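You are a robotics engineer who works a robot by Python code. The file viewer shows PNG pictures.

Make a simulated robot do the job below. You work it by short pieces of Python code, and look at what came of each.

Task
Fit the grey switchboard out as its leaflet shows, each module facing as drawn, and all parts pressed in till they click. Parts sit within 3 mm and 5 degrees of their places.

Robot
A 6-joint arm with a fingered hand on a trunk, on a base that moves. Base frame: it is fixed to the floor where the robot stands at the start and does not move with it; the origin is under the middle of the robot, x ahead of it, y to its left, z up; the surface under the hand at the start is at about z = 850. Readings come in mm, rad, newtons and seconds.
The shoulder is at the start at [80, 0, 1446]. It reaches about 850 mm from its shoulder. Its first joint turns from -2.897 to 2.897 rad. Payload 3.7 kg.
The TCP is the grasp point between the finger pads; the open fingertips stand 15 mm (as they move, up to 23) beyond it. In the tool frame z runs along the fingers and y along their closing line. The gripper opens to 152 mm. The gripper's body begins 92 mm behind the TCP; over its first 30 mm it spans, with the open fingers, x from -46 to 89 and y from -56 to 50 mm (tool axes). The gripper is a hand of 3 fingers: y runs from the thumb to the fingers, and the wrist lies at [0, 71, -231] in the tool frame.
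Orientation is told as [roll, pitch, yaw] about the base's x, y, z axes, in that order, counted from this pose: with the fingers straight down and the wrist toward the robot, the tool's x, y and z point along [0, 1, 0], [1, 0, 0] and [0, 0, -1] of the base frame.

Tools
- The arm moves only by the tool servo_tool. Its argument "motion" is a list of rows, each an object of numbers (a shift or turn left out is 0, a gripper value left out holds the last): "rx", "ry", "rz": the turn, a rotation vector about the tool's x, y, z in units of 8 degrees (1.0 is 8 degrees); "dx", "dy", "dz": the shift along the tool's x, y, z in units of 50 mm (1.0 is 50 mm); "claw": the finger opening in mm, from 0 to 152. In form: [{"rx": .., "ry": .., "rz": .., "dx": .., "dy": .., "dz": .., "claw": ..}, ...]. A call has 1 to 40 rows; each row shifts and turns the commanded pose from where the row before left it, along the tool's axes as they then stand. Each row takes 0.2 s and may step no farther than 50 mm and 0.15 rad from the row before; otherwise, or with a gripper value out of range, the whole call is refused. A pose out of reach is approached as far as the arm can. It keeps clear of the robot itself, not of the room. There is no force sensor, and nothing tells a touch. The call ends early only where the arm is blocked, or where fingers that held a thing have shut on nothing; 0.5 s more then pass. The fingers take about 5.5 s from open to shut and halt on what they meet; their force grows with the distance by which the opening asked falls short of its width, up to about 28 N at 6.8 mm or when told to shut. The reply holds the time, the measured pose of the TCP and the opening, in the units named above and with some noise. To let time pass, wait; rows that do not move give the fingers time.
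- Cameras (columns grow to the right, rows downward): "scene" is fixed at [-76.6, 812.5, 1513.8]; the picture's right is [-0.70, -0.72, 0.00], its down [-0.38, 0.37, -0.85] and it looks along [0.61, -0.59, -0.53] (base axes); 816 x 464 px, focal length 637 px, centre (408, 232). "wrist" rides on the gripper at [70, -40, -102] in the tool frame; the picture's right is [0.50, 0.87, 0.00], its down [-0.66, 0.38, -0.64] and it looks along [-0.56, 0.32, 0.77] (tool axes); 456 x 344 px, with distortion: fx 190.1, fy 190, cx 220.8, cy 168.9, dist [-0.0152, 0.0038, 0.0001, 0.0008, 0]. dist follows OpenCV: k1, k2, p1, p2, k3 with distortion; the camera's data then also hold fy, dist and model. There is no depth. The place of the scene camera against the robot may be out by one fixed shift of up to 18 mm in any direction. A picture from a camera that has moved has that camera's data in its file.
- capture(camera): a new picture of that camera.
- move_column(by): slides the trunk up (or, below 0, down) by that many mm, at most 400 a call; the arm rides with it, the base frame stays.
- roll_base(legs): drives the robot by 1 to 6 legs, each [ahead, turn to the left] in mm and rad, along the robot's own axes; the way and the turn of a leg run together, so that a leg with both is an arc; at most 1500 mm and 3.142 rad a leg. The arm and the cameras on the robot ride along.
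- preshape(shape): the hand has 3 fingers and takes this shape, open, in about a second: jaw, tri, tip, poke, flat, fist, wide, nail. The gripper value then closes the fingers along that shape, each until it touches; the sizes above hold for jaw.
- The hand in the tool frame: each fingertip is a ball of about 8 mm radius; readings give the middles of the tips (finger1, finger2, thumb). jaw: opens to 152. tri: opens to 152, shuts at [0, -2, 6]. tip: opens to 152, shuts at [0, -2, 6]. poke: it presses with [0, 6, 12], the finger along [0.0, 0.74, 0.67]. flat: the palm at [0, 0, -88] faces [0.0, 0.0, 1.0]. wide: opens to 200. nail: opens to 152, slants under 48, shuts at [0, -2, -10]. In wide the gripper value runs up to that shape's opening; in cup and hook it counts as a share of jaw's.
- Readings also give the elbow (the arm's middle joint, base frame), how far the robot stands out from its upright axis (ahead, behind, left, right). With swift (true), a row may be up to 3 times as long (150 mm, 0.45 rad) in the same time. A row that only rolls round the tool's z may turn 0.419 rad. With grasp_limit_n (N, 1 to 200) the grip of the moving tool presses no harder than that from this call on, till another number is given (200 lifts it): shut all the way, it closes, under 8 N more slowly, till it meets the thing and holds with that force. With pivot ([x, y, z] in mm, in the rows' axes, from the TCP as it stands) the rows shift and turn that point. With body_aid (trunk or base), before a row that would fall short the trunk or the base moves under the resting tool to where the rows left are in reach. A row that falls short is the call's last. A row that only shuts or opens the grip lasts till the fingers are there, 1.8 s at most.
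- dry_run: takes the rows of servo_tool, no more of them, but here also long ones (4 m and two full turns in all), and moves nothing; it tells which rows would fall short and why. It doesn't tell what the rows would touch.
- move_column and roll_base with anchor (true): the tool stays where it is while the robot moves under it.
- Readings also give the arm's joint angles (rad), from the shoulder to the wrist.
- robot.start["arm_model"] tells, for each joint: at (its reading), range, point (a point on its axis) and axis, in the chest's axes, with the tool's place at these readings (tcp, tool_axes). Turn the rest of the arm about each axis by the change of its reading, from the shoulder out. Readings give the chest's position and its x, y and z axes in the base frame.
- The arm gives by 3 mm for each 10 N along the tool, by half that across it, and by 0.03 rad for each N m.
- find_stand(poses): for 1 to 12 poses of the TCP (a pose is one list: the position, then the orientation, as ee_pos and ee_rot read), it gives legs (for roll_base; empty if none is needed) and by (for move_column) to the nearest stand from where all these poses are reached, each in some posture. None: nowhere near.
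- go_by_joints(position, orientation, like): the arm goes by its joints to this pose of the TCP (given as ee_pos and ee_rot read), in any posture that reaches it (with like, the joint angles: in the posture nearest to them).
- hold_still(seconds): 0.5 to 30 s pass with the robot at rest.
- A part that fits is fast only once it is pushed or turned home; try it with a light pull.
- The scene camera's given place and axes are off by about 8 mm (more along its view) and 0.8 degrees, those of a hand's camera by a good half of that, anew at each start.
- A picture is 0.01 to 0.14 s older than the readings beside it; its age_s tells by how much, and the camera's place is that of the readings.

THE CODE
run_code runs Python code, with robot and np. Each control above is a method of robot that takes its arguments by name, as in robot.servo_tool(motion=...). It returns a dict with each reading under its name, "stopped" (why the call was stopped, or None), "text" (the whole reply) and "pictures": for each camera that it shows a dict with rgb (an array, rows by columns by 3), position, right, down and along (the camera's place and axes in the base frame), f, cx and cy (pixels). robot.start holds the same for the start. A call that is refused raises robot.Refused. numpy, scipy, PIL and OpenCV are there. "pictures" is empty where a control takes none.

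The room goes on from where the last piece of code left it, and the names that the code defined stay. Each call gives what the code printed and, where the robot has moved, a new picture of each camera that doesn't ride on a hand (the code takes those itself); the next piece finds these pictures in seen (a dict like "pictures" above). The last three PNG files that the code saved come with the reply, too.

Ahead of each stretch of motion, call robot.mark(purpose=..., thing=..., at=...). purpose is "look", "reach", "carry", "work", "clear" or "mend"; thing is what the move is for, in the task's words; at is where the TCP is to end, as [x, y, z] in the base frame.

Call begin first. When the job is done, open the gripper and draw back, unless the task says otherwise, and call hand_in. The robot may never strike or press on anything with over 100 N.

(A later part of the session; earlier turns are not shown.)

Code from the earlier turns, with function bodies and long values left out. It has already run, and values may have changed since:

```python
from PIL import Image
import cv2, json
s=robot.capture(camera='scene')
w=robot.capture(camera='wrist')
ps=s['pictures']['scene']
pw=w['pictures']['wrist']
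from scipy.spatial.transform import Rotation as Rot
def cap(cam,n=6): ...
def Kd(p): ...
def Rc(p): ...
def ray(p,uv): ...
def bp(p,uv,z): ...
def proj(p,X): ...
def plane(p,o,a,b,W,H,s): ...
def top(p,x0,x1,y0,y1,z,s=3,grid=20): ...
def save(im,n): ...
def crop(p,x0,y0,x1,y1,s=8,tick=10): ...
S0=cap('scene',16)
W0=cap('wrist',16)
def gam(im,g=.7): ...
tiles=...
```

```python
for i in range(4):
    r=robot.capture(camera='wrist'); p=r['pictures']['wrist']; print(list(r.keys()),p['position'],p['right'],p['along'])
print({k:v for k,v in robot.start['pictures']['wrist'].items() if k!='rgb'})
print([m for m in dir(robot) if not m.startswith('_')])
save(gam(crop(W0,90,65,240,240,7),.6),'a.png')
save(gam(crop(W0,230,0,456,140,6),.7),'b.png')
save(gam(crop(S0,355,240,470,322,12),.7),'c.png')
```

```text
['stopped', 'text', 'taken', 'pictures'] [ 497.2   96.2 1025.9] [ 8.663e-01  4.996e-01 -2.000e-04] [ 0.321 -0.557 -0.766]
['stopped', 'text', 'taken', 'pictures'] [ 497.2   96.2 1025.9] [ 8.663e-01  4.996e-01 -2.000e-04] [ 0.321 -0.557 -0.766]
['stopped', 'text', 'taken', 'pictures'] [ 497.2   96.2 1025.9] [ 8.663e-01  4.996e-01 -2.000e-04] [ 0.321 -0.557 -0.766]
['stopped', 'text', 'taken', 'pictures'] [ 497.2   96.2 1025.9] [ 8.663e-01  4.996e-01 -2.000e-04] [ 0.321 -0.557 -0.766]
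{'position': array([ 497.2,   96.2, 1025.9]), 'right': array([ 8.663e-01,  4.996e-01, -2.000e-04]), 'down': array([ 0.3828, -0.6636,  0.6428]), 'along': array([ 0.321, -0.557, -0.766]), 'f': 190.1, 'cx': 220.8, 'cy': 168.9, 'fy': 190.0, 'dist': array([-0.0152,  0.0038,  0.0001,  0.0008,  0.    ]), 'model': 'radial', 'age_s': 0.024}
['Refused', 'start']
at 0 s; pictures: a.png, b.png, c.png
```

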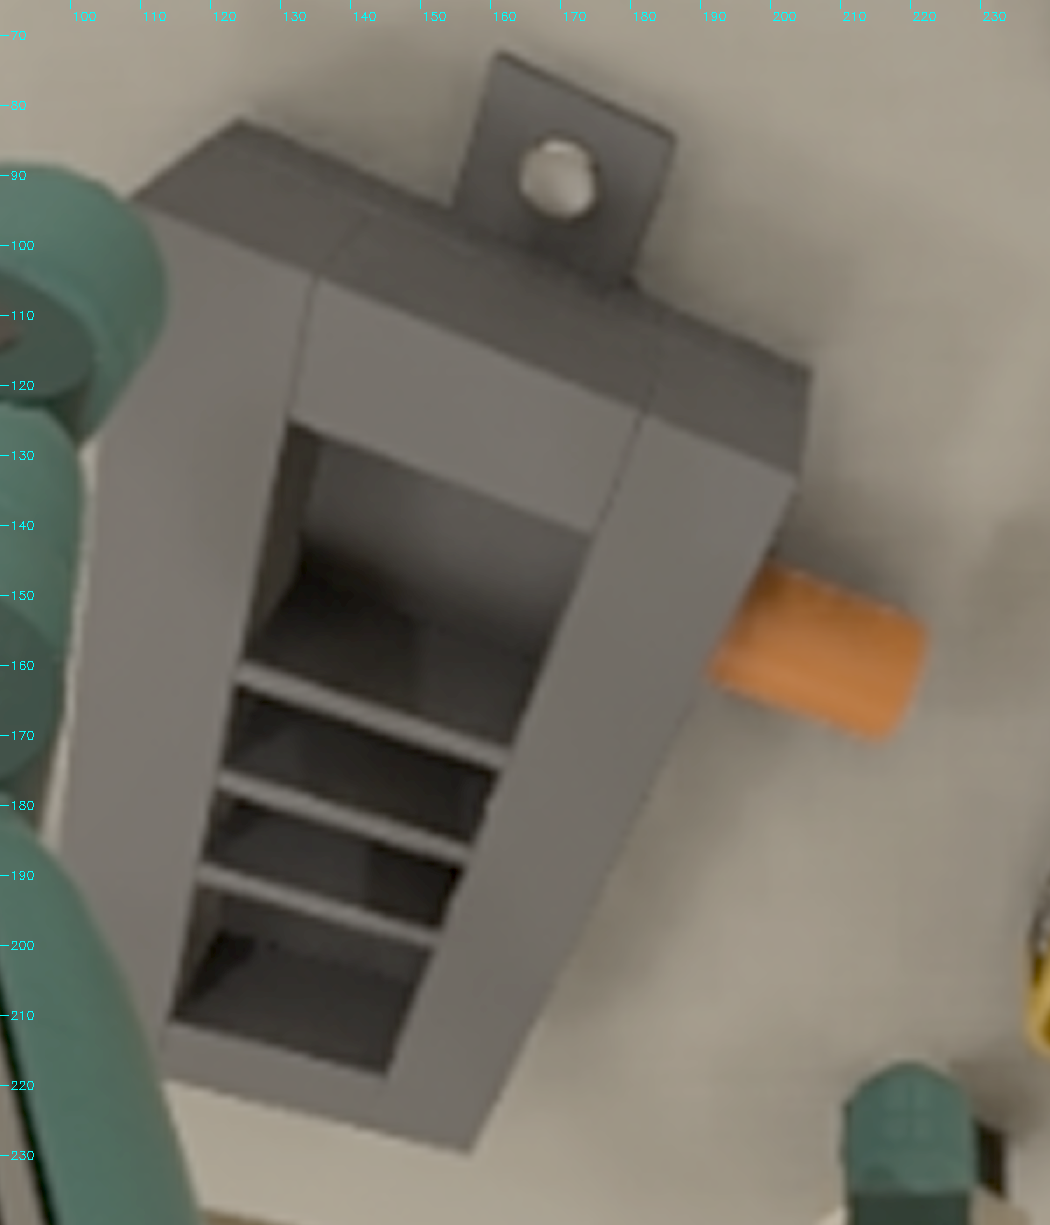

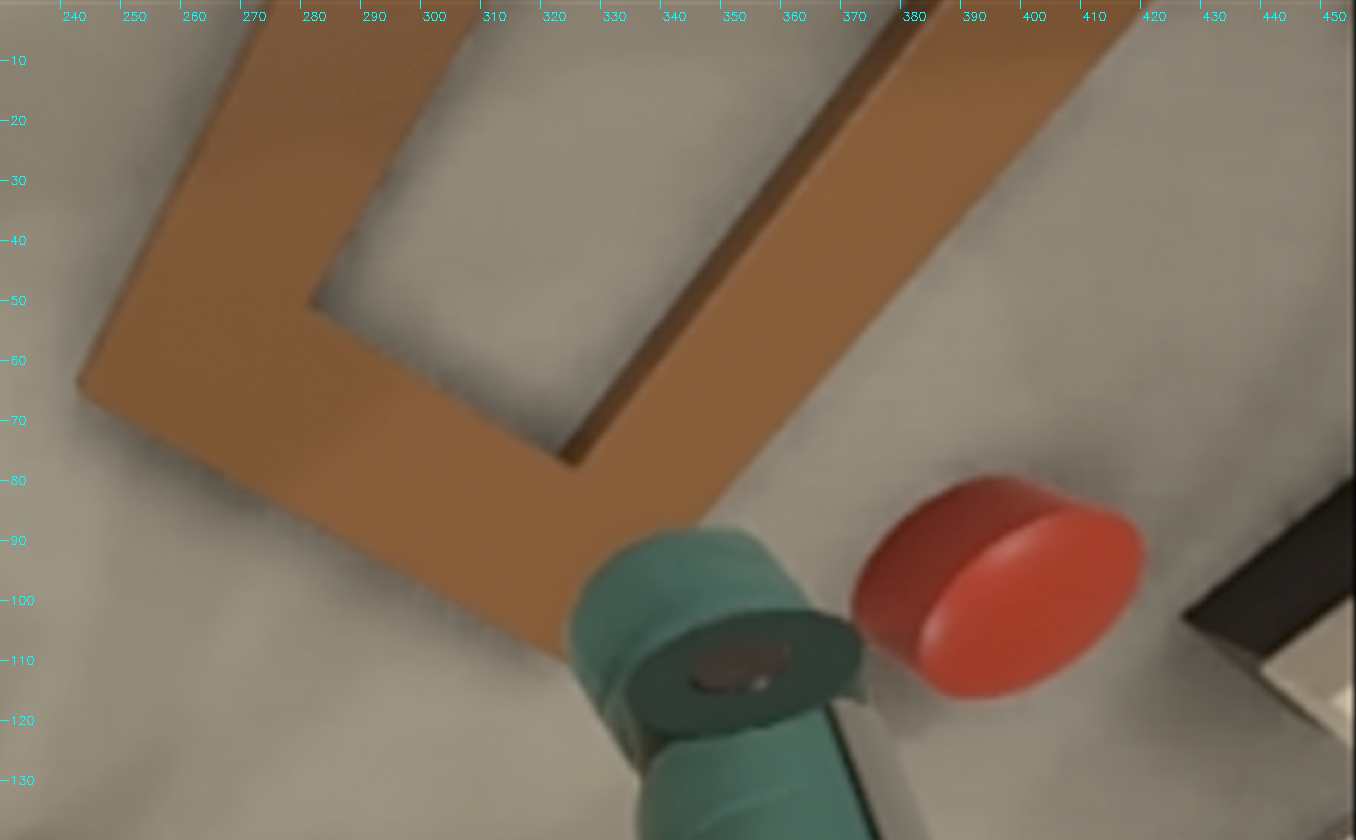

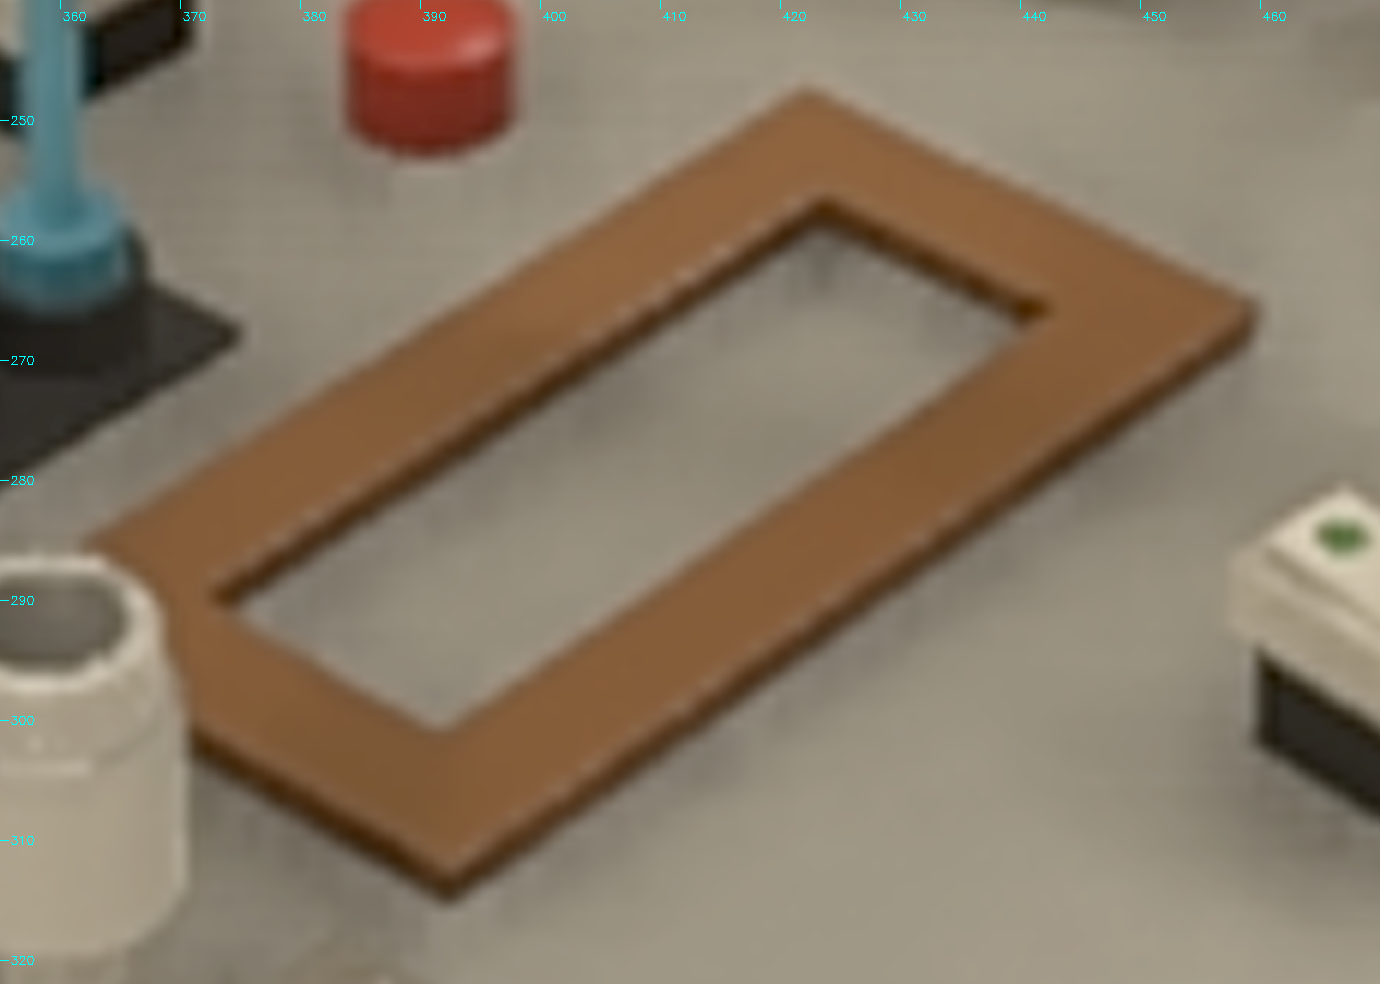

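```python
from scipy.optimize import least_squares
from scipy.ndimage import map_coordinates
P={}; PRI={}
def setp(pre,**k):
    for a,b in k.items(): P[pre+'.'+a]=float(b)
for c,st,sr in(('S',10,.016),('W',4,.008)):
    for a in('tx','ty','tz'): P[c+'.'+a]=0.;PRI[c+'.'+a]=(0,st)
    for a in('rx','ry','rz'): P[c+'.'+a]=0.;PRI[c+'.'+a]=(0,sr)
P['tz']=850.;PRI['tz']=(850,1.5)
V={}
def cam(v,P=P):
    p=V[v]; c='W' if 'dist' in p else 'S'
    R=Rc(p); t=np.array([P[c+'.'+a] for a in('tx','ty','tz')]); r=np.array([P[c+'.'+a] for a in('rx','ry','rz')])
    if v+'.tx' in P:
        t=t+np.array([P[v+'.'+a] for a in('tx','ty','tz')]); r=r+np.array([P[v+'.'+a] for a in('rx','ry','rz')])
    q=dict(p); q['position']=p['position']+R.T@t; R2=(R.T@Rot.from_rotvec(r).as_matrix()).T
    q['right'],q['down'],q['along']=R2; return q
def rect(x0,x1,y0,y1,z): 
    c=[(x0,y0,z),(x1,y0,z),(x1,y1,z),(x0,y1,z)]; return [(c[i],c[(i+1)%4]) for i in range(4)]
def cub(x0,x1,y0,y1,z0,z1):
    return rect(x0,x1,y0,y1,z0)+rect(x0,x1,y0,y1,z1)+[((x,y,z0),(x,y,z1)) for x in(x0,x1) for y in(y0,y1)]
def circ(r,z,n=24,c=(0,0)):
    a=np.arange(n+1)*2*np.pi/n; r=r/np.cos(np.pi/n)**.67; q=[(c[0]+r*np.cos(t),c[1]+r*np.sin(t),z) for t in a]; return [(q[i],q[i+1]) for i in range(n)]
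def geom(kind,P):
    if kind=='box':
        a,b,h=P['B.a']/2,P['B.b']/2,P['B.h']; sa=P['B.sa']/2; u=P['B.u']; g=P['B.g']/2
        E=cub(-a,a,-b,b,0,h)
        for y0,y1 in((1,3),(0,1),(-1,0),(-3,-1)): E+=rect(-sa,sa,y0*u+g,y1*u-g,h)
        return E,[(-a,a,-b,b,0,h)]
    if kind in('m2','m1'):
        fa=P['M.fa']/2; fb=P['M.fb'+kind[1]]/2; ba=P['M.ba']/2; bb=P['M.bb'+kind[1]]/2; h0=P['M.h0'];h1=P['M.h1']
        O=[(-fa,fa,-fb,fb,h0,h1),(-ba,ba,-bb,bb,0,h0)]
        return cub(*O[0])+cub(*O[1]),O
    if kind=='frame':
        a,b,ia,ib,h=P['F.a']/2,P['F.b']/2,P['F.ia']/2,P['F.ib']/2,P['F.h']
        return cub(-a,a,-b,b,0,h)+cub(-ia,ia,-ib,ib,0,h),[(-a,-ia,-b,b,0,h),(ia,a,-b,b,0,h),(-a,a,-b,-ib,0,h),(-a,a,ib,b,0,h)]
KIND={}
def pose(o,P=P):
    R=Rot.from_euler('xyz',[P.get(o+'.r',0),P.get(o+'.p',0),P[o+'.w']]).as_matrix()
    return R,np.array([P[o+'.x'],P[o+'.y'],P.get(o+'.z',P['tz'])])
def occl(X,C,objs):
    m=np.zeros(len(X),bool)
    for o in objs:
        R,t=pose(o); x=(X-t)@R; c=(C-t)@R; d=c-x; d=np.where(abs(d)<1e-9,1e-9,d)
        for b in geom(KIND[o],P)[1]:
            lo=np.array(b[0::2])+.08;hi=np.array(b[1::2])-.08
            t0=(lo-x)/d;t1=(hi-x)/d; tn=np.minimum(t0,t1).max(1);tf=np.maximum(t0,t1).min(1)
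            m|=(tf>np.maximum(tn,0))&(tn<1)
    return m
MASK={};SEE={};OBS={}
def samples(v,o,step=2.):
    q=cam(v); E=np.array(geom(KIND[o],P)[0],float); R,t=pose(o); Ew=E@R.T+t; uv=proj(q,Ew)
    I=[];T=[]
    for i in range(len(E)):
        L=np.linalg.norm(uv[i,0]-uv[i,1])
        if L>3000: continue
        if KIND[o] in('knob',): n=max(1,int(L/step)); ts=(np.arange(n)+.5)/n
        else:
            if L<4: continue
            ts=np.linspace(1.7/L,1-1.7/L,min(40,max(1,int((L-3.4)/step)+1)))
        I+=[i]*len(ts);T+=list(ts)
    I=np.array(I,int);T=np.array(T); X=Ew[I,0]*(1-T[:,None])+Ew[I,1]*T[:,None]
    u=proj(q,X); d=proj(q,X+(Ew[I,1]-Ew[I,0])*1e-3)-u; d/=np.linalg.norm(d,axis=1)[:,None]+1e-12; n=np.stack([-d[:,1],d[:,0]],1)
    H,W=q['rgb'].shape[:2]
    ok=~occl(X,q['position'],set(SEE.get(v,[]))|{o})&(u[:,0]>3)&(u[:,0]<W-4)&(u[:,1]>3)&(u[:,1]<H-4)
    if v in MASK: ok&=~MASK[v][np.clip(u[:,1].round().astype(int),0,H-1),np.clip(u[:,0].round().astype(int),0,W-1)]
    return I[ok],T[ok],u[ok],n[ok]
def measure(v,o,rng=2.,thr=2.5):
    I,T,u,n=samples(v,o)
    if len(I)==0: OBS.pop((v,o),None); return
    # drop samples with a near parallel neighbour edge
    D=u[:,None]-u[None]; dist=np.linalg.norm(D,axis=2); par=abs(n@n.T)>.9; oth=(I[:,None]!=I[None])&par
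    if KIND[o]=='knob': oth&=(I[:,None]//24!=I[None]//24)
    dn=np.where(oth&(dist<6),abs((D*n[:,None]).sum(2)),99).min(1)
    im=V[v]['rgb'].astype(float); s=np.arange(-rng-1,rng+1.01,.1)
    pts=u[:,None]+s[None,:,None]*n[:,None]; tt=np.stack([n[:,1],-n[:,0]],1)[:,None]
    pr=np.mean([np.stack([map_coordinates(im[...,c],[(pts+k*tt)[...,1],(pts+k*tt)[...,0]],order=3,mode='nearest') for c in range(3)],-1) for k in(-.7,0,.7)],0)
    g=np.linalg.norm(pr[:,10:]-pr[:,:-10],axis=2)/1.73; sc=s[5:-5]
    lim=np.minimum(rng,np.maximum(dn/2,.6))
    gg=np.where(abs(sc)[None]<=lim[:,None],g,0); k=gg.argmax(1); r=np.arange(len(k))
    ok=(gg[r,k]>thr)&(g[r,k]>=g[r,k-1])&(g[r,k]>=g[r,np.minimum(k+1,len(sc)-1)])&(dn>1.5)
    OBS[(v,o)]=(I[ok],T[ok],(u+sc[k][:,None]*n)[ok],n[ok],np.clip(gg[r,k]/15,.3,1)[ok])
PTS=[];EXTRA=[]
def resid(Q,keys,sig=.3):
    out=[];cs={}
    for (v,o) in keys:
        if (v,o) not in OBS: continue
        I,T,m,n,w=OBS[(v,o)]
        if v not in cs: cs[v]=cam(v,Q)
        E=np.array(geom(KIND[o],Q)[0],float);R,t=pose(o,Q); X=(E[I,0]*(1-T[:,None])+E[I,1]*T[:,None])@R.T+t
        out.append(((proj(cs[v],X)-m)*n).sum(1)*w/sig)
    return np.concatenate(out) if out else np.zeros(0)
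def solve(free,keys,extra=None,show=True):
    free=[k for k in P if any(k==f or (f.endswith('.') and k.startswith(f)) for f in free)]
    sc=np.array([.005 if k.split('.')[-1] in('rx','ry','rz','w','r','p') else 1. for k in free]); x0=np.array([P[k] for k in free])
    def f(x):
        Q=dict(P);Q.update(zip(free,x0+x*sc)); r=resid(Q,keys); r=np.sign(r)*np.sqrt(np.log1p(r*r))*.6
        return np.concatenate([r,[(Q[k]-PRI[k][0])/PRI[k][1] for k in free if k in PRI],x*1e-2,extra(Q) if extra else []])
    s=least_squares(f,np.zeros(len(free)),diff_step=None,x_scale=1.,max_nfev=30)
    P.update(zip(free,x0+s.x*sc)); sd=np.sqrt(np.diag(np.linalg.inv(s.jac.T@s.jac)))*sc
    if show:
        print(' '.join(f'{k}={P[k]:.{4 if c<1 else 2}f}({e:.{4 if c<1 else 2}f})' for k,e,c in zip(free,sd,sc)))
        print({k:(len(OBS[k][0]),round(float(np.median(abs(resid(P,[k],1)))),2)) for k in keys if k in OBS and len(OBS[k][0])})
def fit(free,keys,rngs=(3,2,1.2),extra=None,show=True):
    for i,r in enumerate(rngs):
        for k in keys: measure(*k,rng=r)
        solve(free,keys,extra,show=show and i==len(rngs)-1)
def overlay(v,objs,box=None,s=None,g=.7):
    U=[samples(v,o,1.)[2] for o in objs]; U=np.vstack(U)
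    if box is None: box=[int(U[:,0].min()-10),int(U[:,1].min()-10),int(U[:,0].max()+10),int(U[:,1].max()+10)]
    if s is None: s=min(1200/(box[2]-box[0]),900/(box[3]-box[1]),14)
    im=gam(crop(V[v],*box,s),g).copy()
    for u in U: cv2.circle(im,(int(round((u[0]-box[0])*s)),int(round((u[1]-box[1])*s))),1,(255,0,255),-1)
    return im
def handmask(v,polys=()):
    im=cv2.GaussianBlur(V[v]['rgb'],(3,3),0).astype(float); m=((im[...,1]>im[...,0]*1.15+2)).astype(np.uint8)
    for p in polys: cv2.fillPoly(m,[np.array(p,np.int32)],1)
    MASK[v]=cv2.dilate(m,np.ones((7,7),np.uint8))>0
V['S0']=S0;V['W0']=W0
handmask('S0',[[(494,184),(505,180),(520,222),(508,222)]]);handmask('W0',[[(38,180),(98,185),(130,282),(50,315)]])
setp('B',a=80,b=170,h=30,sa=40,u=22.5,g=3);setp('box',x=490,y=-68,w=.055);KIND['box']='box'
setp('F',a=90,b=180,ia=46,ib=136,h=5);setp('fr',x=567,y=168,w=.06);KIND['fr']='frame'
setp('M',fa=45,fb2=45,fb1=22,ba=38,bb2=40,bb1=18,h0=20,h1=30)
def corner(o,sx,sy,lvl,Q):
    R,t=pose(o,Q);k=KIND[o]
    if k=='box': l={'b':(Q['B.a']/2,Q['B.b']/2,0),'t':(Q['B.a']/2,Q['B.b']/2,Q['B.h']),'s':(Q['B.sa']/2,3*Q['B.u']-Q['B.g']/2,Q['B.h'])}[lvl]
    elif k=='frame': l={'b':(Q['F.a']/2,Q['F.b']/2,0),'t':(Q['F.a']/2,Q['F.b']/2,Q['F.h']),'s':(Q['F.ia']/2,Q['F.ib']/2,Q['F.h'])}[lvl]
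    else: l={'b':(Q['M.ba']/2,Q['M.bb'+k[1]]/2,0),'t':(Q['M.fa']/2,Q['M.fb'+k[1]]/2,Q['M.h1']),'u':(Q['M.fa']/2,Q['M.fb'+k[1]]/2,Q['M.h0'])}[lvl]
    return R@np.array([sx*l[0],sy*l[1],l[2]])+t
def ptsx(L,sig=.6): return lambda Q: np.concatenate([(proj(cam(v,Q),corner(o,sx,sy,l,Q))-uv)/sig for v,o,sx,sy,l,uv in L])
for o,k,x,y in(('so','m2',718,160),('gr','m1',450,148),('di','m2',688,508)): KIND[o]=k;setp(o,x=x,y=y,w=0)
L=[('W0','box',1,1,'t',(203.9,133.3)),('W0','box',1,1,'b',(206,117.9)),('W0','box',-1,1,'b',(124.4,81.9)),('W0','box',1,-1,'t',(157.1,230)),('W0','box',-1,1,'s',(131.3,125)),('W0','box',1,1,'s',(174.7,141.7)),('W0','box',1,-1,'s',(145,218.6)),('W0','box',-1,-1,'s',(114.3,210.7)),
('S0','box',1,1,'t',(483.8,242.3)),('S0','box',-1,1,'t',(520.6,259)),('S0','box',-1,-1,'t',(569.3,222.3)),('S0','box',1,-1,'t',(534,208.3)),('S0','box',1,1,'b',(482.9,256.3)),('S0','box',-1,1,'b',(518.9,273.2)),('S0','box',-1,-1,'b',(567.3,235.8)),
('W0','fr',-1,-1,'t',(243,64.5)),('W0','fr',-1,-1,'s',(281.3,51)),('W0','fr',1,-1,'s',(326,78.3)),
('S0','fr',1,-1,'t',(422.3,247)),('S0','fr',-1,-1,'t',(460.2,265.3)),('S0','fr',-1,1,'t',(392.4,312.6)),('S0','fr',-1,1,'b',(392.4,315.5)),('S0','fr',1,1,'t',(361.5,285.2)),('S0','fr',1,-1,'s',(423.5,256.3)),('S0','fr',-1,1,'s',(391.6,301.2)),
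('S0','so',1,1,'t',(340.2,230.6)),('S0','so',-1,-1,'t',(373.5,230.3)),('S0','so',1,1,'b',(343.4,244.3)),('S0','so',-1,-1,'b',(371.2,244)),('W0','so',-1,-1,'b',(427,102.7)),('W0','so',-1,-1,'u',(439.7,111)),
('S0','gr',-1,-1,'t',(486.6,293.2)),('S0','gr',-1,1,'t',(477.5,298.8)),('S0','gr',-1,1,'u',(477,305)),('S0','gr',-1,1,'b',(475.7,311.8)),('S0','gr',1,1,'b',(459.6,301.8)),('S0','gr',-1,-1,'b',(482.2,307.3)),
('S0','di',1,1,'t',(177.7,323.5)),('S0','di',-1,-1,'t',(219.6,322.3)),('S0','di',-1,1,'t',(194,336.3)),('S0','di',1,-1,'t',(202.7,309.5)),('S0','di',-1,1,'u',(195.2,342.3)),('S0','di',-1,1,'b',(197.7,349.6)),('S0','di',-1,-1,'b',(219.2,337.2))]
ALL=['S.','W.','tz','B.','box.','F.','fr.','M.','so.','gr.','di.']
solve(ALL,[],ptsx(L))
SEE['S0']=['box','fr','so','gr','di'];SEE['W0']=['box','fr','so']
K0=[(v,o) for v in('S0','W0') for o in SEE[v]]
fit(ALL,K0,(2,1.5,1.2))
save(overlay('W0',['box']),'a.png');save(overlay('S0',['box','fr','so','gr']),'b.png')
```

```text
S.tx=10.25(7.55) S.ty=-20.56(6.01) S.tz=3.26(9.31) S.rx=-0.0128(0.0050) S.ry=-0.0024(0.0069) S.rz=-0.0004(0.0052) W.tx=1.00(3.84) W.ty=-0.46(3.44) W.tz=-3.48(2.69) W.rx=0.0013(0.0060) W.ry=-0.0026(0.0053) W.rz=0.0051(0.0065) tz=849.31(1.43) B.a=79.27(0.88) B.b=167.73(2.26) B.h=31.54(0.78) B.sa=38.17(0.71) B.u=22.11(16.44) B.g=3.06(98.64) box.x=490.88(4.19) box.y=-66.85(4.91) box.w=0.0635(0.0073) F.a=87.29(1.22) F.b=171.85(1.96) F.ia=45.87(0.85) F.ib=129.93(1.91) F.h=8.58(0.98) fr.x=568.35(4.17) fr.y=167.84(3.96) fr.w=0.0535(0.0086) M.fa=44.92(1.14) M.fb2=44.25(0.87) M.fb1=22.42(1.61) M.ba=36.39(1.12) M.bb2=38.90(0.96) M.bb1=16.35(1.59) M.h0=19.27(0.80) M.h1=31.17(0.73) so.x=719.99(5.03) so.y=158.59(4.34) so.w=0.0171(0.0371) gr.x=449.05(3.91) gr.y=140.77(4.03) gr.w=-0.0177(0.0344) di.x=689.13(5.64) di.y=504.27(4.97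) di.w=0.0646(0.0167)
{}
S.tx=3.93(6.47) S.ty=-2.31(3.67) S.tz=2.23(9.29) S.rx=0.0035(0.0024) S.ry=0.0031(0.0056) S.rz=-0.0031(0.0036) W.tx=0.47(3.79) W.ty=1.08(3.41) W.tz=-2.30(2.63) W.rx=-0.0052(0.0023) W.ry=0.0021(0.0042) W.rz=0.0041(0.0052) tz=849.64(1.42) B.a=80.33(0.74) B.b=170.79(1.66) B.h=31.05(0.34) B.sa=38.93(0.38) B.u=22.64(0.23) B.g=4.10(0.16) box.x=492.77(4.11) box.y=-70.76(4.51) box.w=0.0671(0.0064) F.a=90.35(0.83) F.b=175.27(1.65) F.ia=46.42(0.45) F.ib=131.42(1.42) F.h=6.25(0.18) fr.x=569.89(3.98) fr.y=166.10(3.84) fr.w=0.0732(0.0065) M.fa=45.56(0.55) M.fb2=44.71(0.51) M.fb1=22.44(0.58) M.ba=36.97(0.69) M.bb2=39.32(0.59) M.bb1=16.13(0.83) M.h0=19.76(0.35) M.h1=31.05(0.38) so.x=721.22(4.67) so.y=157.05(4.18) so.w=0.0571(0.0172) gr.x=448.10(3.76) gr.y=142.55(3.77) gr.w=-0.0371(0.0198) di.x=684.82(4.95) di.y=506.13(4.87) di.w=0.0618(0.0111)
{('S0', 'box'): (170, 0.1), ('S0', 'fr'): (271, 0.1), ('S0', 'so'): (52, 0.15), ('S0', 'gr'): (61, 0.09), ('S0', 'di'): (98, 0.09), ('W0', 'box'): (351, 0.1), ('W0', 'fr'): (105, 0.14), ('W0', 'so'): (30, 0.1)}
at 0 s; pictures: a.png, b.png
```

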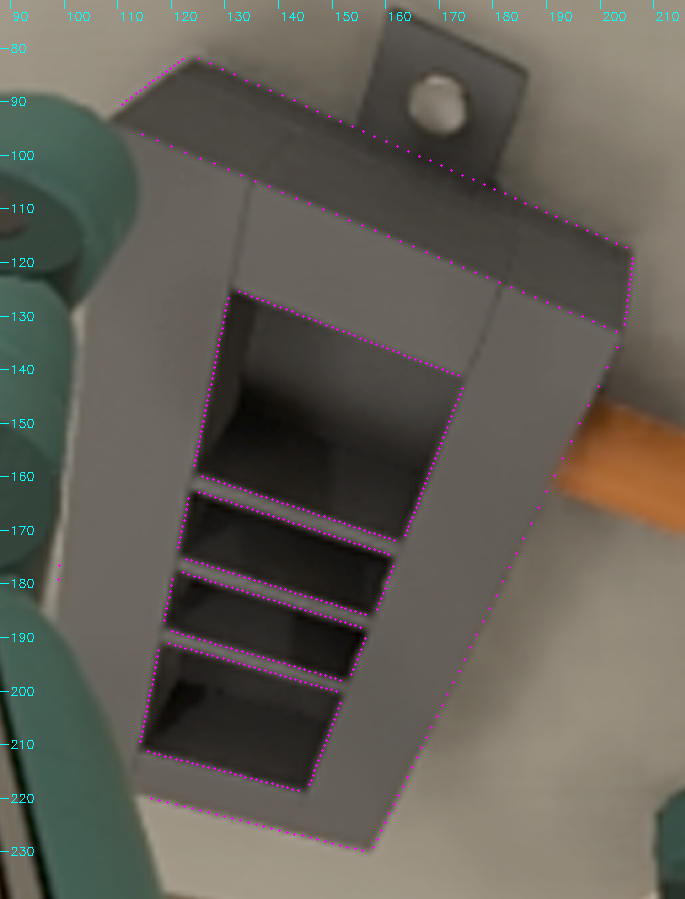

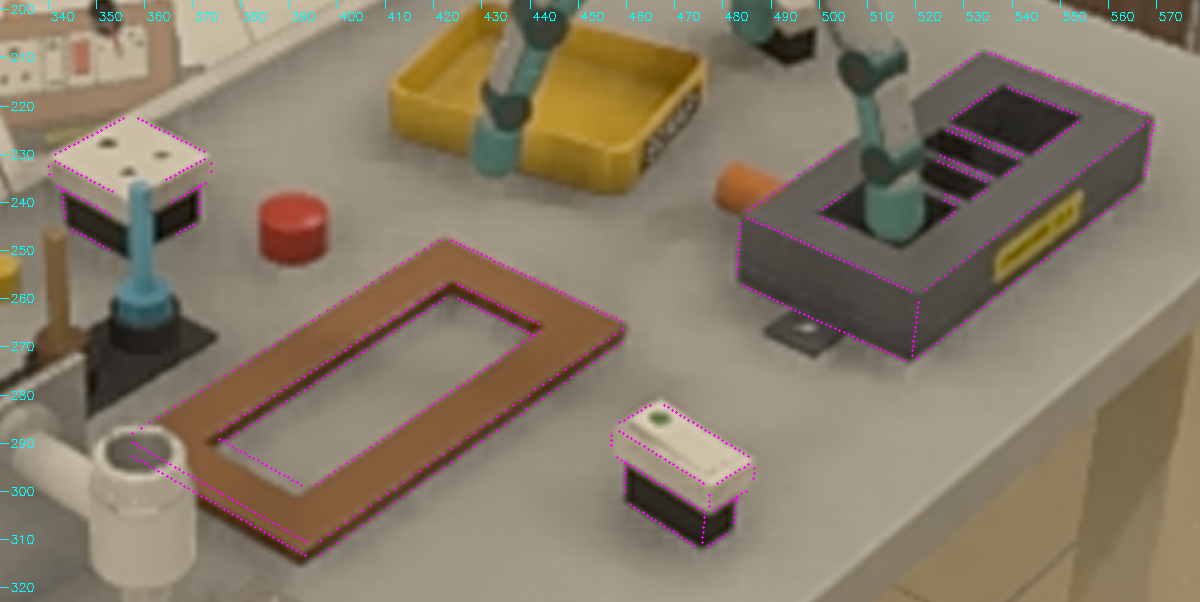

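```python
P['fr.z']=P['tz']
solve(['F.','fr.'],[],ptsx([l for l in L if l[1]=='fr']))
handmask('S0',[[(494,184),(505,180),(520,222),(508,222)],[(346,285),(369,285),(371,320),(346,320)]])
fit(ALL,K0,(2.5,1.5,1.2))
save(overlay('W0',['fr']),'a.png');save(overlay('S0',['fr']),'b.png')
AM=robot.start['arm_model']; q0=np.array(AM['at']); RNG=np.array(AM['range']); JP=np.array(AM['point']); JA=np.array(AM['axis'])
R0=np.array([[0,1,0],[1,0,0],[0,0,-1.]]).T
def Rof(rpy): return Rot.from_euler('xyz',rpy).as_matrix()@R0
def fk(q):
    p=np.array(AM['tcp']);R=np.array(AM['tool_axes']).T
    for i in range(6,-1,-1):
        if i==2: continue
        M=Rot.from_rotvec(JA[i]/np.linalg.norm(JA[i])*(q[i]-q0[i])).as_matrix(); p=JP[i]+M@(p-JP[i]);R=M@R
    return p,R
IDX=[0,1,3,4,5,6]
def ik(p,R,qi,ch=(0,0,1445),hd=0):
    Rz=Rot.from_euler('z',hd).as_matrix(); p=Rz.T@(np.array(p,float)-ch);R=Rz.T@R
    def f(x):
        q=np.zeros(7);q[IDX]=x;a,b=fk(q);return np.r_[a-p,300*Rot.from_matrix(b@R.T).as_rotvec()]
    s=least_squares(f,np.clip(np.array(qi)[IDX],RNG[IDX,0]+1e-3,RNG[IDX,1]-1e-3),bounds=(RNG[IDX,0],RNG[IDX,1]),max_nfev=40);q=np.zeros(7);q[IDX]=s.x
    return q,np.linalg.norm(s.fun)
T={'so':(721,157,876),'gr':(448,142,876),'red':(635,-125,876),'di':(685,506,876),'kn':(620,660,862),'fr':(570,166,862),'box':(493,-70,890)}
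for cz in(1445,1300,1200):
  for yaw in(0,45,90,135,-90):
    qi=q0.copy()
    for a in np.linspace(0,yaw,5): qi,e=ik((500,30,900),Rof([0,0,np.radians(a)]),qi)
    print(cz,yaw,qi.round(2),{k:round(ik(p,Rof([0,0,np.radians(yaw)]),qi,(0,0,cz))[1]) for k,p in T.items()})
```

```text
F.a=87.69(0.91) F.b=173.58(0.97) F.ia=46.52(0.74) F.ib=131.16(1.41) F.h=11.18(1.43) fr.x=570.38(0.78) fr.y=166.05(0.68) fr.w=0.0572(0.0052) fr.z=844.91(1.64)
{}
S.tx=3.91(6.47) S.ty=-2.21(3.65) S.tz=2.27(9.29) S.rx=0.0037(0.0024) S.ry=0.0031(0.0056) S.rz=-0.0029(0.0037) W.tx=0.47(3.79) W.ty=1.10(3.41) W.tz=-2.32(2.63) W.rx=-0.0052(0.0023) W.ry=0.0020(0.0042) W.rz=0.0040(0.0052) tz=849.64(1.42) B.a=80.34(0.74) B.b=170.85(1.66) B.h=31.07(0.34) B.sa=38.92(0.38) B.u=22.65(0.23) B.g=4.10(0.16) box.x=492.76(4.11) box.y=-70.82(4.51) box.w=0.0672(0.0064) F.a=90.35(0.83) F.b=180.87(1.69) F.ia=46.43(0.45) F.ib=137.11(1.37) F.h=6.23(0.19) fr.x=569.64(3.99) fr.y=168.88(3.84) fr.w=0.0729(0.0065) M.fa=45.58(0.55) M.fb2=44.72(0.50) M.fb1=22.49(0.58) M.ba=36.93(0.68) M.bb2=39.29(0.59) M.bb1=16.17(0.81) M.h0=19.81(0.35) M.h1=31.08(0.39) so.x=721.23(4.68) so.y=156.95(4.18) so.w=0.0533(0.0182) gr.x=448.11(3.76) gr.y=142.48(3.77) gr.w=-0.0398(0.0194) di.x=684.91(4.96) di.y=506.03(4.87) di.w=0.0610(0.0111) fr.z=849.76(1.48)
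{('S0', 'box'): (170, 0.1), ('S0', 'fr'): (268, 0.09), ('S0', 'so'): (51, 0.13), ('S0', 'gr'): (62, 0.09), ('S0', 'di'): (98, 0.09), ('W0', 'box'): (351, 0.1), ('W0', 'fr'): (102, 0.16), ('W0', 'so'): (30, 0.1)}
1445 0 [-0.06  0.78  0.    0.51  0.04 -2.01  0.07] {'so': 156, 'gr': 17, 'red': 91, 'di': 244, 'kn': 292, 'fr': 60, 'box': 10}
1445 45 [-0.17  0.64  0.    0.8  -0.43 -2.01 -0.69] {'so': 151, 'gr': 17, 'red': 72, 'di': 253, 'kn': 307, 'fr': 58, 'box': 0}
1445 90 [-0.24  0.41  0.    1.23 -0.69 -1.78 -1.44] {'so': 124, 'gr': 0, 'red': 38, 'di': 238, 'kn': 298, 'fr': 33, 'box': 0}
1445 135 [-0.21  0.24  0.    1.5  -0.59 -1.35 -2.13] {'so': 89, 'gr': 0, 'red': 5, 'di': 207, 'kn': 270, 'fr': 0, 'box': 0}
1445 -90 [ 0.1   0.38  0.    1.29  0.7  -1.71  1.56] {'so': 103, 'gr': 0, 'red': 58, 'di': 183, 'kn': 234, 'fr': 3, 'box': 0}
1300 0 [-0.06  0.78  0.    0.51  0.04 -2.01  0.07] {'so': 115, 'gr': 82, 'red': 47, 'di': 204, 'kn': 251, 'fr': 10, 'box': 68}
1300 45 [-0.17  0.64  0.    0.8  -0.43 -2.01 -0.69] {'so': 109, 'gr': 82, 'red': 25, 'di': 215, 'kn': 268, 'fr': 8, 'box': 86}
1300 90 [-0.24  0.41  0.    1.23 -0.69 -1.78 -1.44] {'so': 79, 'gr': 75, 'red': 0, 'di': 198, 'kn': 257, 'fr': 0, 'box': 0}
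1300 135 [-0.21  0.24  0.    1.5  -0.59 -1.35 -2.13] {'so': 39, 'gr': 0, 'red': 0, 'di': 163, 'kn': 226, 'fr': 0, 'box': 0}
1300 -90 [ 0.1   0.38  0.    1.29  0.7  -1.71  1.56] {'so': 54, 'gr': 0, 'red': 10, 'di': 135, 'kn': 184, 'fr': 0, 'box': 46}
1200 0 [-0.06  0.78  0.    0.51  0.04 -2.01  0.07] {'so': 100, 'gr': 132, 'red': 37, 'di': 189, 'kn': 235, 'fr': 29, 'box': 125}
1200 45 [-0.17  0.64  0.    0.8  -0.43 -2.01 -0.69] {'so': 94, 'gr': 131, 'red': 8, 'di': 201, 'kn': 253, 'fr': 22, 'box': 108}
1200 90 [-0.24  0.41  0.    1.23 -0.69 -1.78 -1.44] {'so': 62, 'gr': 135, 'red': 0, 'di': 183, 'kn': 242, 'fr': 34, 'box': 58}
1200 135 [-0.21  0.24  0.    1.5  -0.59 -1.35 -2.13] {'so': 21, 'gr': 33, 'red': 0, 'di': 146, 'kn': 208, 'fr': 0, 'box': 0}
1200 -90 [ 0.1   0.38  0.    1.29  0.7  -1.71  1.56] {'so': 36, 'gr': 38, 'red': 0, 'di': 116, 'kn': 164, 'fr': 0, 'box': 103}
at 0 s; pictures: a.png, b.png
```

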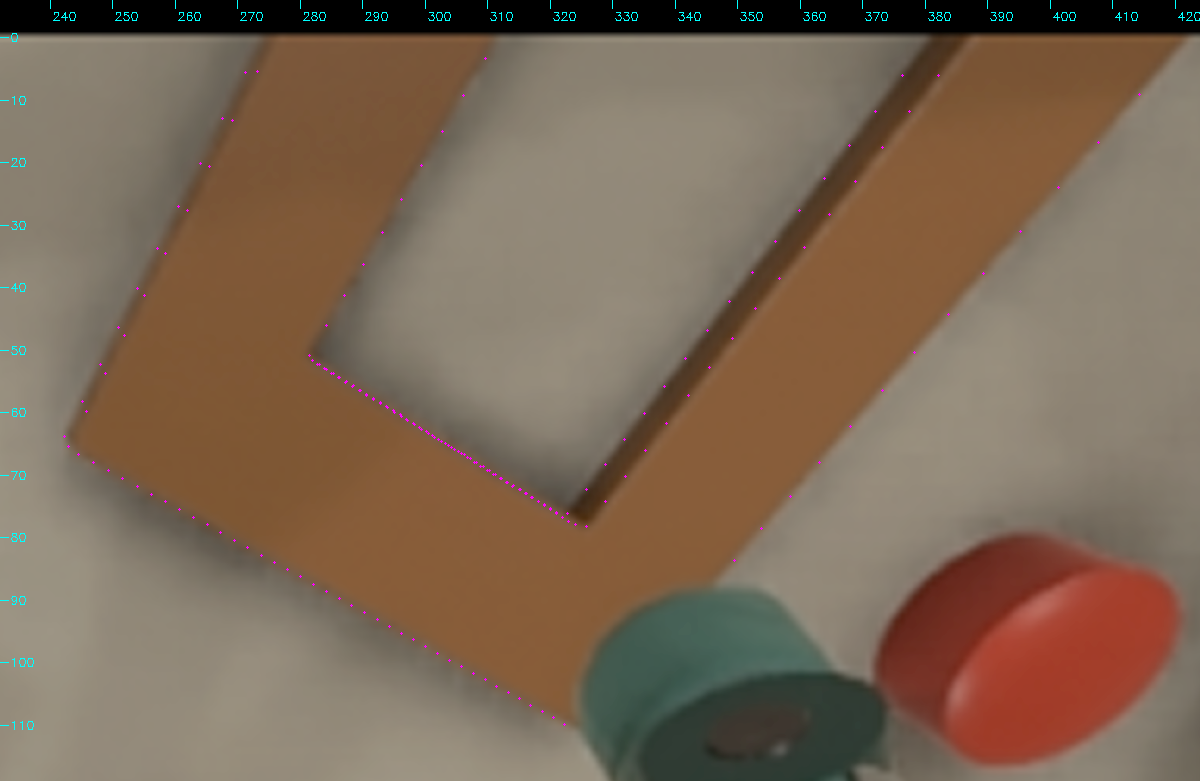

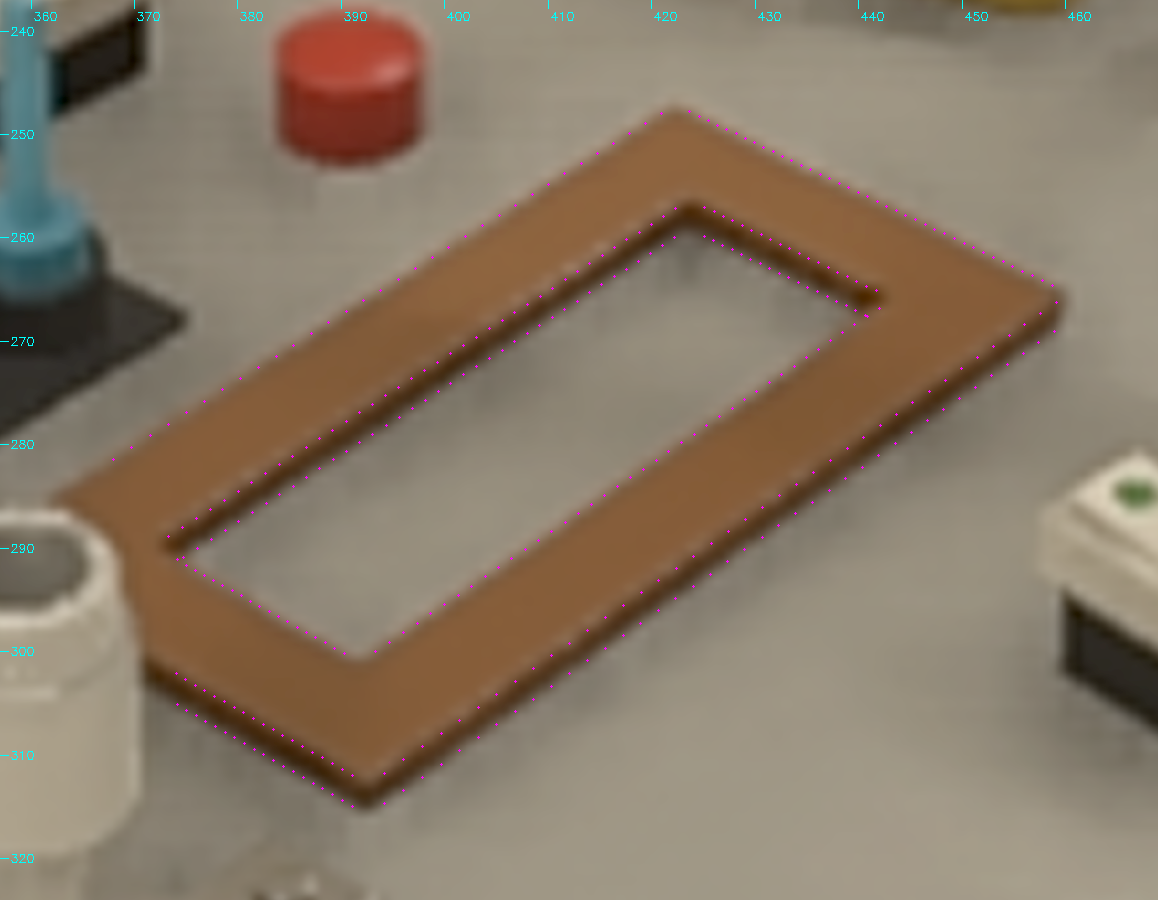

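```python
del P['fr.z']
cS=cam('S0');cW=cam('W0')
def height(c,uvb,uvt,zb=850):
    b=bp(c,uvb,zb); v=ray(c,uvt); o=c['position']; s=((b-o)[:2]@v[:2])/(v[:2]@v[:2]); return b.round(),(o+s*v).round()
print('blue',height(cS,(360,268),(359,236)));print('brown',height(cS,(344,279),(341.5,246)));print('tap',height(cS,(321,333),(317,288)))
print('leg',bp(cS,(570,285),800),bp(cS,(616,226),850))
print('base rim',[bp(cW,u,z).round() for u in((0,7),(30,30),(60,43)) for z in(100,300)])
A=bp(cS,(122,353),850);B=bp(cS,(333,238),850);d=(B-A)/np.linalg.norm(B-A);print('board',A,B)
for b,uv in((A,(31,165)),(B,(270,90))):
    v=ray(cS,uv);o=cS['position'];print(o+v*((b-o)@d)/(v@d))
qs=np.array([-0.24,0.41,0,1.23,-0.69,-1.78,-1.44])
T={'so':(721,150,880,93),'gr':(448,130,880,88),'red':(635,-138,880,93),'di':(685,498,880,93),'kn':(620,660,866,180),'fr':(570,166,864,184),'b1':(490,-35,895,94),'b4':(496,-125,895,94),'b4k':(496,-115,915,180),'bf':(500,-70,900,184)}
print(robot.find_stand(poses=[[*p[:3],0,0,float(np.radians(p[3]))] for k,p in T.items() if k not in('fr','bf','b4k','kn')])['text'])
for sx,sy in((220,120),(220,200),(220,260),(250,250),(270,280)):
  for cz in(1440,1380,1320,1260):
    o={}
    for k,p in T.items():
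        qi=qs.copy();qi[0]=-np.arctan2(p[1]+71-sy,p[0]-sx)
        o[k]=tuple(round(ik((p[0],p[1],z),Rof([0,0,np.radians(p[3])]),qi,(sx-80,sy,cz))[1]) for z in(p[2],970))
    print(sx,sy,cz,{k:v for k,v in o.items() if max(v)>0})
```

```text
blue (array([657., 206., 850.]), array([657., 205., 918.]))
brown (array([651., 248., 850.]), array([652., 249., 920.]))
tap (array([565., 366., 850.]), array([565., 366., 938.]))
leg [396.51015831 -86.403332   800.        ] [ 410.70386792 -260.09432502  850.        ]
base rim [array([-222., -304.,  100.]), array([ -67., -218.,  300.]), array([-129., -331.,  100.]), array([   6., -239.,  300.]), array([ -24., -322.,  100.]), array([  88., -232.,  300.])]
board [738.06193363 609.34712842 850.        ] [770.84048883 177.05405445 850.        ]
[ 864.28974066  618.91833229 1122.75751886]
[ 918.70231401  188.26565438 1112.98454652]
legs: [[0.0, 0.644], [375.0, 0.0], [0.0, -0.644]]
by: 0.0
220 120 1440 {'gr': (0, 40), 'di': (93, 63), 'kn': (97, 57), 'fr': (7, 15), 'b4k': (171, 181), 'bf': (154, 165)}
220 120 1380 {'gr': (23, 74), 'di': (72, 48), 'kn': (72, 41), 'fr': (11, 21), 'b4k': (182, 193), 'bf': (164, 177)}
220 120 1320 {'so': (0, 13), 'gr': (57, 109), 'di': (55, 37), 'kn': (52, 29), 'fr': (16, 29), 'b1': (0, 27), 'b4k': (194, 171), 'bf': (175, 161)}
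220 120 1260 {'so': (0, 42), 'gr': (91, 146), 'di': (42, 30), 'kn': (37, 22), 'fr': (23, 40), 'b1': (17, 67), 'b4': (0, 36), 'b4k': (169, 151), 'bf': (165, 145)}
220 200 1440 {'di': (55, 24), 'kn': (47, 6), 'fr': (54, 65), 'b4k': (214, 226), 'bf': (200, 215)}
220 200 1380 {'gr': (0, 34), 'di': (33, 8), 'kn': (22, 0), 'fr': (60, 72), 'b4k': (228, 240), 'bf': (213, 228)}
220 200 1320 {'gr': (15, 71), 'di': (15, 1), 'kn': (1, 0), 'fr': (67, 75), 'b4k': (241, 205), 'bf': (226, 196)}
220 200 1260 {'so': (0, 23), 'gr': (52, 110), 'di': (2, 11), 'fr': (74, 74), 'b1': (0, 40), 'b4': (0, 3), 'b4k': (203, 180), 'bf': (200, 172)}
220 260 1440 {'red': (11, 0), 'di': (31, 0), 'kn': (12, 0), 'fr': (89, 103), 'b4k': (71, 254), 'bf': (229, 248)}
220 260 1380 {'gr': (0, 6), 'di': (8, 2), 'fr': (97, 111), 'b4k': (256, 269), 'bf': (245, 262)}
220 260 1320 {'gr': (0, 46), 'di': (0, 26), 'fr': (105, 107), 'b4k': (270, 232), 'bf': (260, 222)}
220 260 1260 {'so': (0, 3), 'gr': (26, 86), 'di': (16, 38), 'fr': (112, 98), 'b1': (0, 17), 'b4k': (230, 206), 'bf': (227, 196)}
250 250 1440 {'di': (18, 0), 'kn': (5, 0), 'fr': (83, 97), 'b4k': (242, 258), 'bf': (230, 247)}
250 250 1380 {'gr': (0, 8), 'di': (0, 21), 'fr': (91, 105), 'b4k': (259, 273), 'bf': (245, 261)}
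250 250 1320 {'gr': (0, 48), 'di': (6, 44), 'fr': (98, 103), 'b4k': (274, 230), 'bf': (259, 276)}
250 250 1260 {'so': (0, 24), 'gr': (27, 93), 'di': (34, 50), 'fr': (107, 99), 'b1': (0, 27), 'b4k': (228, 203), 'bf': (274, 193)}
270 280 1440 {'di': (0, 9), 'fr': (101, 116), 'b4k': (77, 276), 'bf': (106, 267)}
270 280 1380 {'di': (0, 46), 'fr': (109, 125), 'b4k': (277, 292), 'bf': (264, 282)}
270 280 1320 {'gr': (0, 37), 'di': (28, 70), 'fr': (118, 121), 'b4k': (293, 246), 'bf': (279, 297)}
270 280 1260 {'so': (0, 24), 'gr': (13, 85), 'di': (60, 77), 'fr': (127, 115), 'b1': (0, 19), 'b4k': (244, 219), 'bf': (294, 207)}
at 0 s; pictures: scene
```

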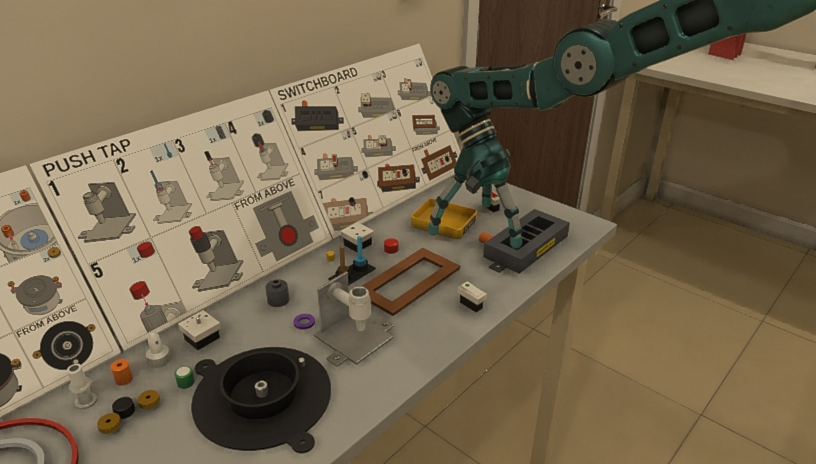

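```python
for x in(750,820,880,950,1050):
    print(x,robot.find_stand(poses=[[x,200,1000,0,0,1.57]])['text'].replace('\n',' '))
T={'so':(721,150,880,93),'gr':(448,130,880,88),'red':(635,-138,880,93),'di':(685,498,880,93),'kn':(618,658,866,150),'fr':(570,146,864,94),'b1':(490,-35,895,94),'b4':(496,-125,895,94),'bf':(500,-90,900,94)}
for sx,sy in((230,270),(245,260),(245,280),(260,270)):
  for cz in(1445,1415,1390):
    o={}
    for k,p in T.items():
        qi=qs.copy();qi[0]=-np.arctan2(p[1]+71-sy,p[0]-sx)
        rr=[ik((p[0],p[1],z),Rof([0,0,np.radians(p[3])]),qi,(sx-80,sy,cz)) for z in(p[2],970)]
        o[k]=(round(rr[0][1]),round(rr[1][1]),round(float(rr[0][0][3]),2),round(float(rr[1][0][5]),2))
    print(sx,sy,cz,{k:v for k,v in o.items() if k in('so','gr','red','di','kn')})
```

```text
750 legs: [[0.0, 0.785], [318.2, 0.0], [0.0, -0.785]] by: 0.0
820 legs: [[0.0, 0.644], [375.0, 0.0], [0.0, -0.644]] by: 0.0
880 legs: [[0.0, 0.541], [437.3, 0.0], [0.0, -0.541]] by: 0.0
950 legs: [[0.0, 0.675], [480.2, 0.0], [0.0, -0.675]] by: -100.0
1050 legs: None by: None
230 270 1445 {'so': (0, 0, 0.67, -1.62), 'gr': (0, 0, 1.93, -1.8), 'red': (13, 0, 0.24, -1.16), 'di': (23, 0, 0.24, -1.86), 'kn': (26, 0, 0.24, -1.48)}
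230 270 1415 {'so': (0, 0, 0.88, -1.7), 'gr': (0, 0, 2.04, -1.9), 'red': (0, 0, 0.34, -1.26), 'di': (11, 0, 0.24, -1.97), 'kn': (13, 0, 0.24, -1.58)}
230 270 1390 {'so': (0, 0, 1.0, -1.76), 'gr': (0, 0, 2.12, -1.98), 'red': (0, 0, 0.65, -1.34), 'di': (2, 7, 0.24, -2.01), 'kn': (2, 0, 0.24, -1.65)}
245 260 1445 {'so': (0, 0, 0.84, -1.66), 'gr': (0, 0, 1.97, -1.81), 'red': (0, 0, 0.3, -1.22), 'di': (19, 0, 0.24, -1.92), 'kn': (25, 0, 0.24, -1.51)}
245 260 1415 {'so': (0, 0, 1.01, -1.74), 'gr': (0, 0, 2.08, -1.91), 'red': (0, 0, 0.7, -1.32), 'di': (6, 2, 0.24, -2.01), 'kn': (12, 0, 0.24, -1.6)}
245 260 1390 {'so': (0, 0, 1.12, -1.8), 'gr': (0, 0, 2.16, -1.99), 'red': (0, 0, 0.86, -1.39), 'di': (0, 16, 0.47, -2.01), 'kn': (2, 0, 0.24, -1.67)}
245 280 1445 {'so': (0, 0, 0.82, -1.63), 'gr': (0, 0, 1.96, -1.76), 'red': (9, 0, 0.24, -1.16), 'di': (11, 0, 0.24, -1.95), 'kn': (14, 0, 0.24, -1.55)}
245 280 1415 {'so': (0, 0, 0.99, -1.71), 'gr': (0, 0, 2.06, -1.87), 'red': (0, 0, 0.49, -1.26), 'di': (0, 7, 0.39, -2.01), 'kn': (1, 0, 0.24, -1.64)}
245 280 1390 {'so': (0, 0, 1.1, -1.77), 'gr': (0, 0, 2.15, -1.95), 'red': (0, 0, 0.72, -1.34), 'di': (0, 21, 0.67, -2.01), 'kn': (0, 0, 0.64, -1.71)}
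260 270 1445 {'so': (0, 0, 0.96, -1.68), 'gr': (0, 0, 2.0, -1.77), 'red': (0, 0, 0.47, -1.22), 'di': (7, 0, 0.24, -1.99), 'kn': (14, 0, 0.24, -1.58)}
260 270 1415 {'so': (0, 0, 1.11, -1.75), 'gr': (0, 0, 2.11, -1.87), 'red': (0, 0, 0.76, -1.32), 'di': (0, 16, 0.56, -2.01), 'kn': (0, 0, 0.24, -1.67)}
260 270 1390 {'so': (0, 0, 1.21, -1.82), 'gr': (0, 0, 2.19, -1.96), 'red': (0, 0, 0.9, -1.39), 'di': (0, 30, 0.75, -2.01), 'kn': (0, 0, 0.65, -1.73)}
at 0 s; pictures: scene
```

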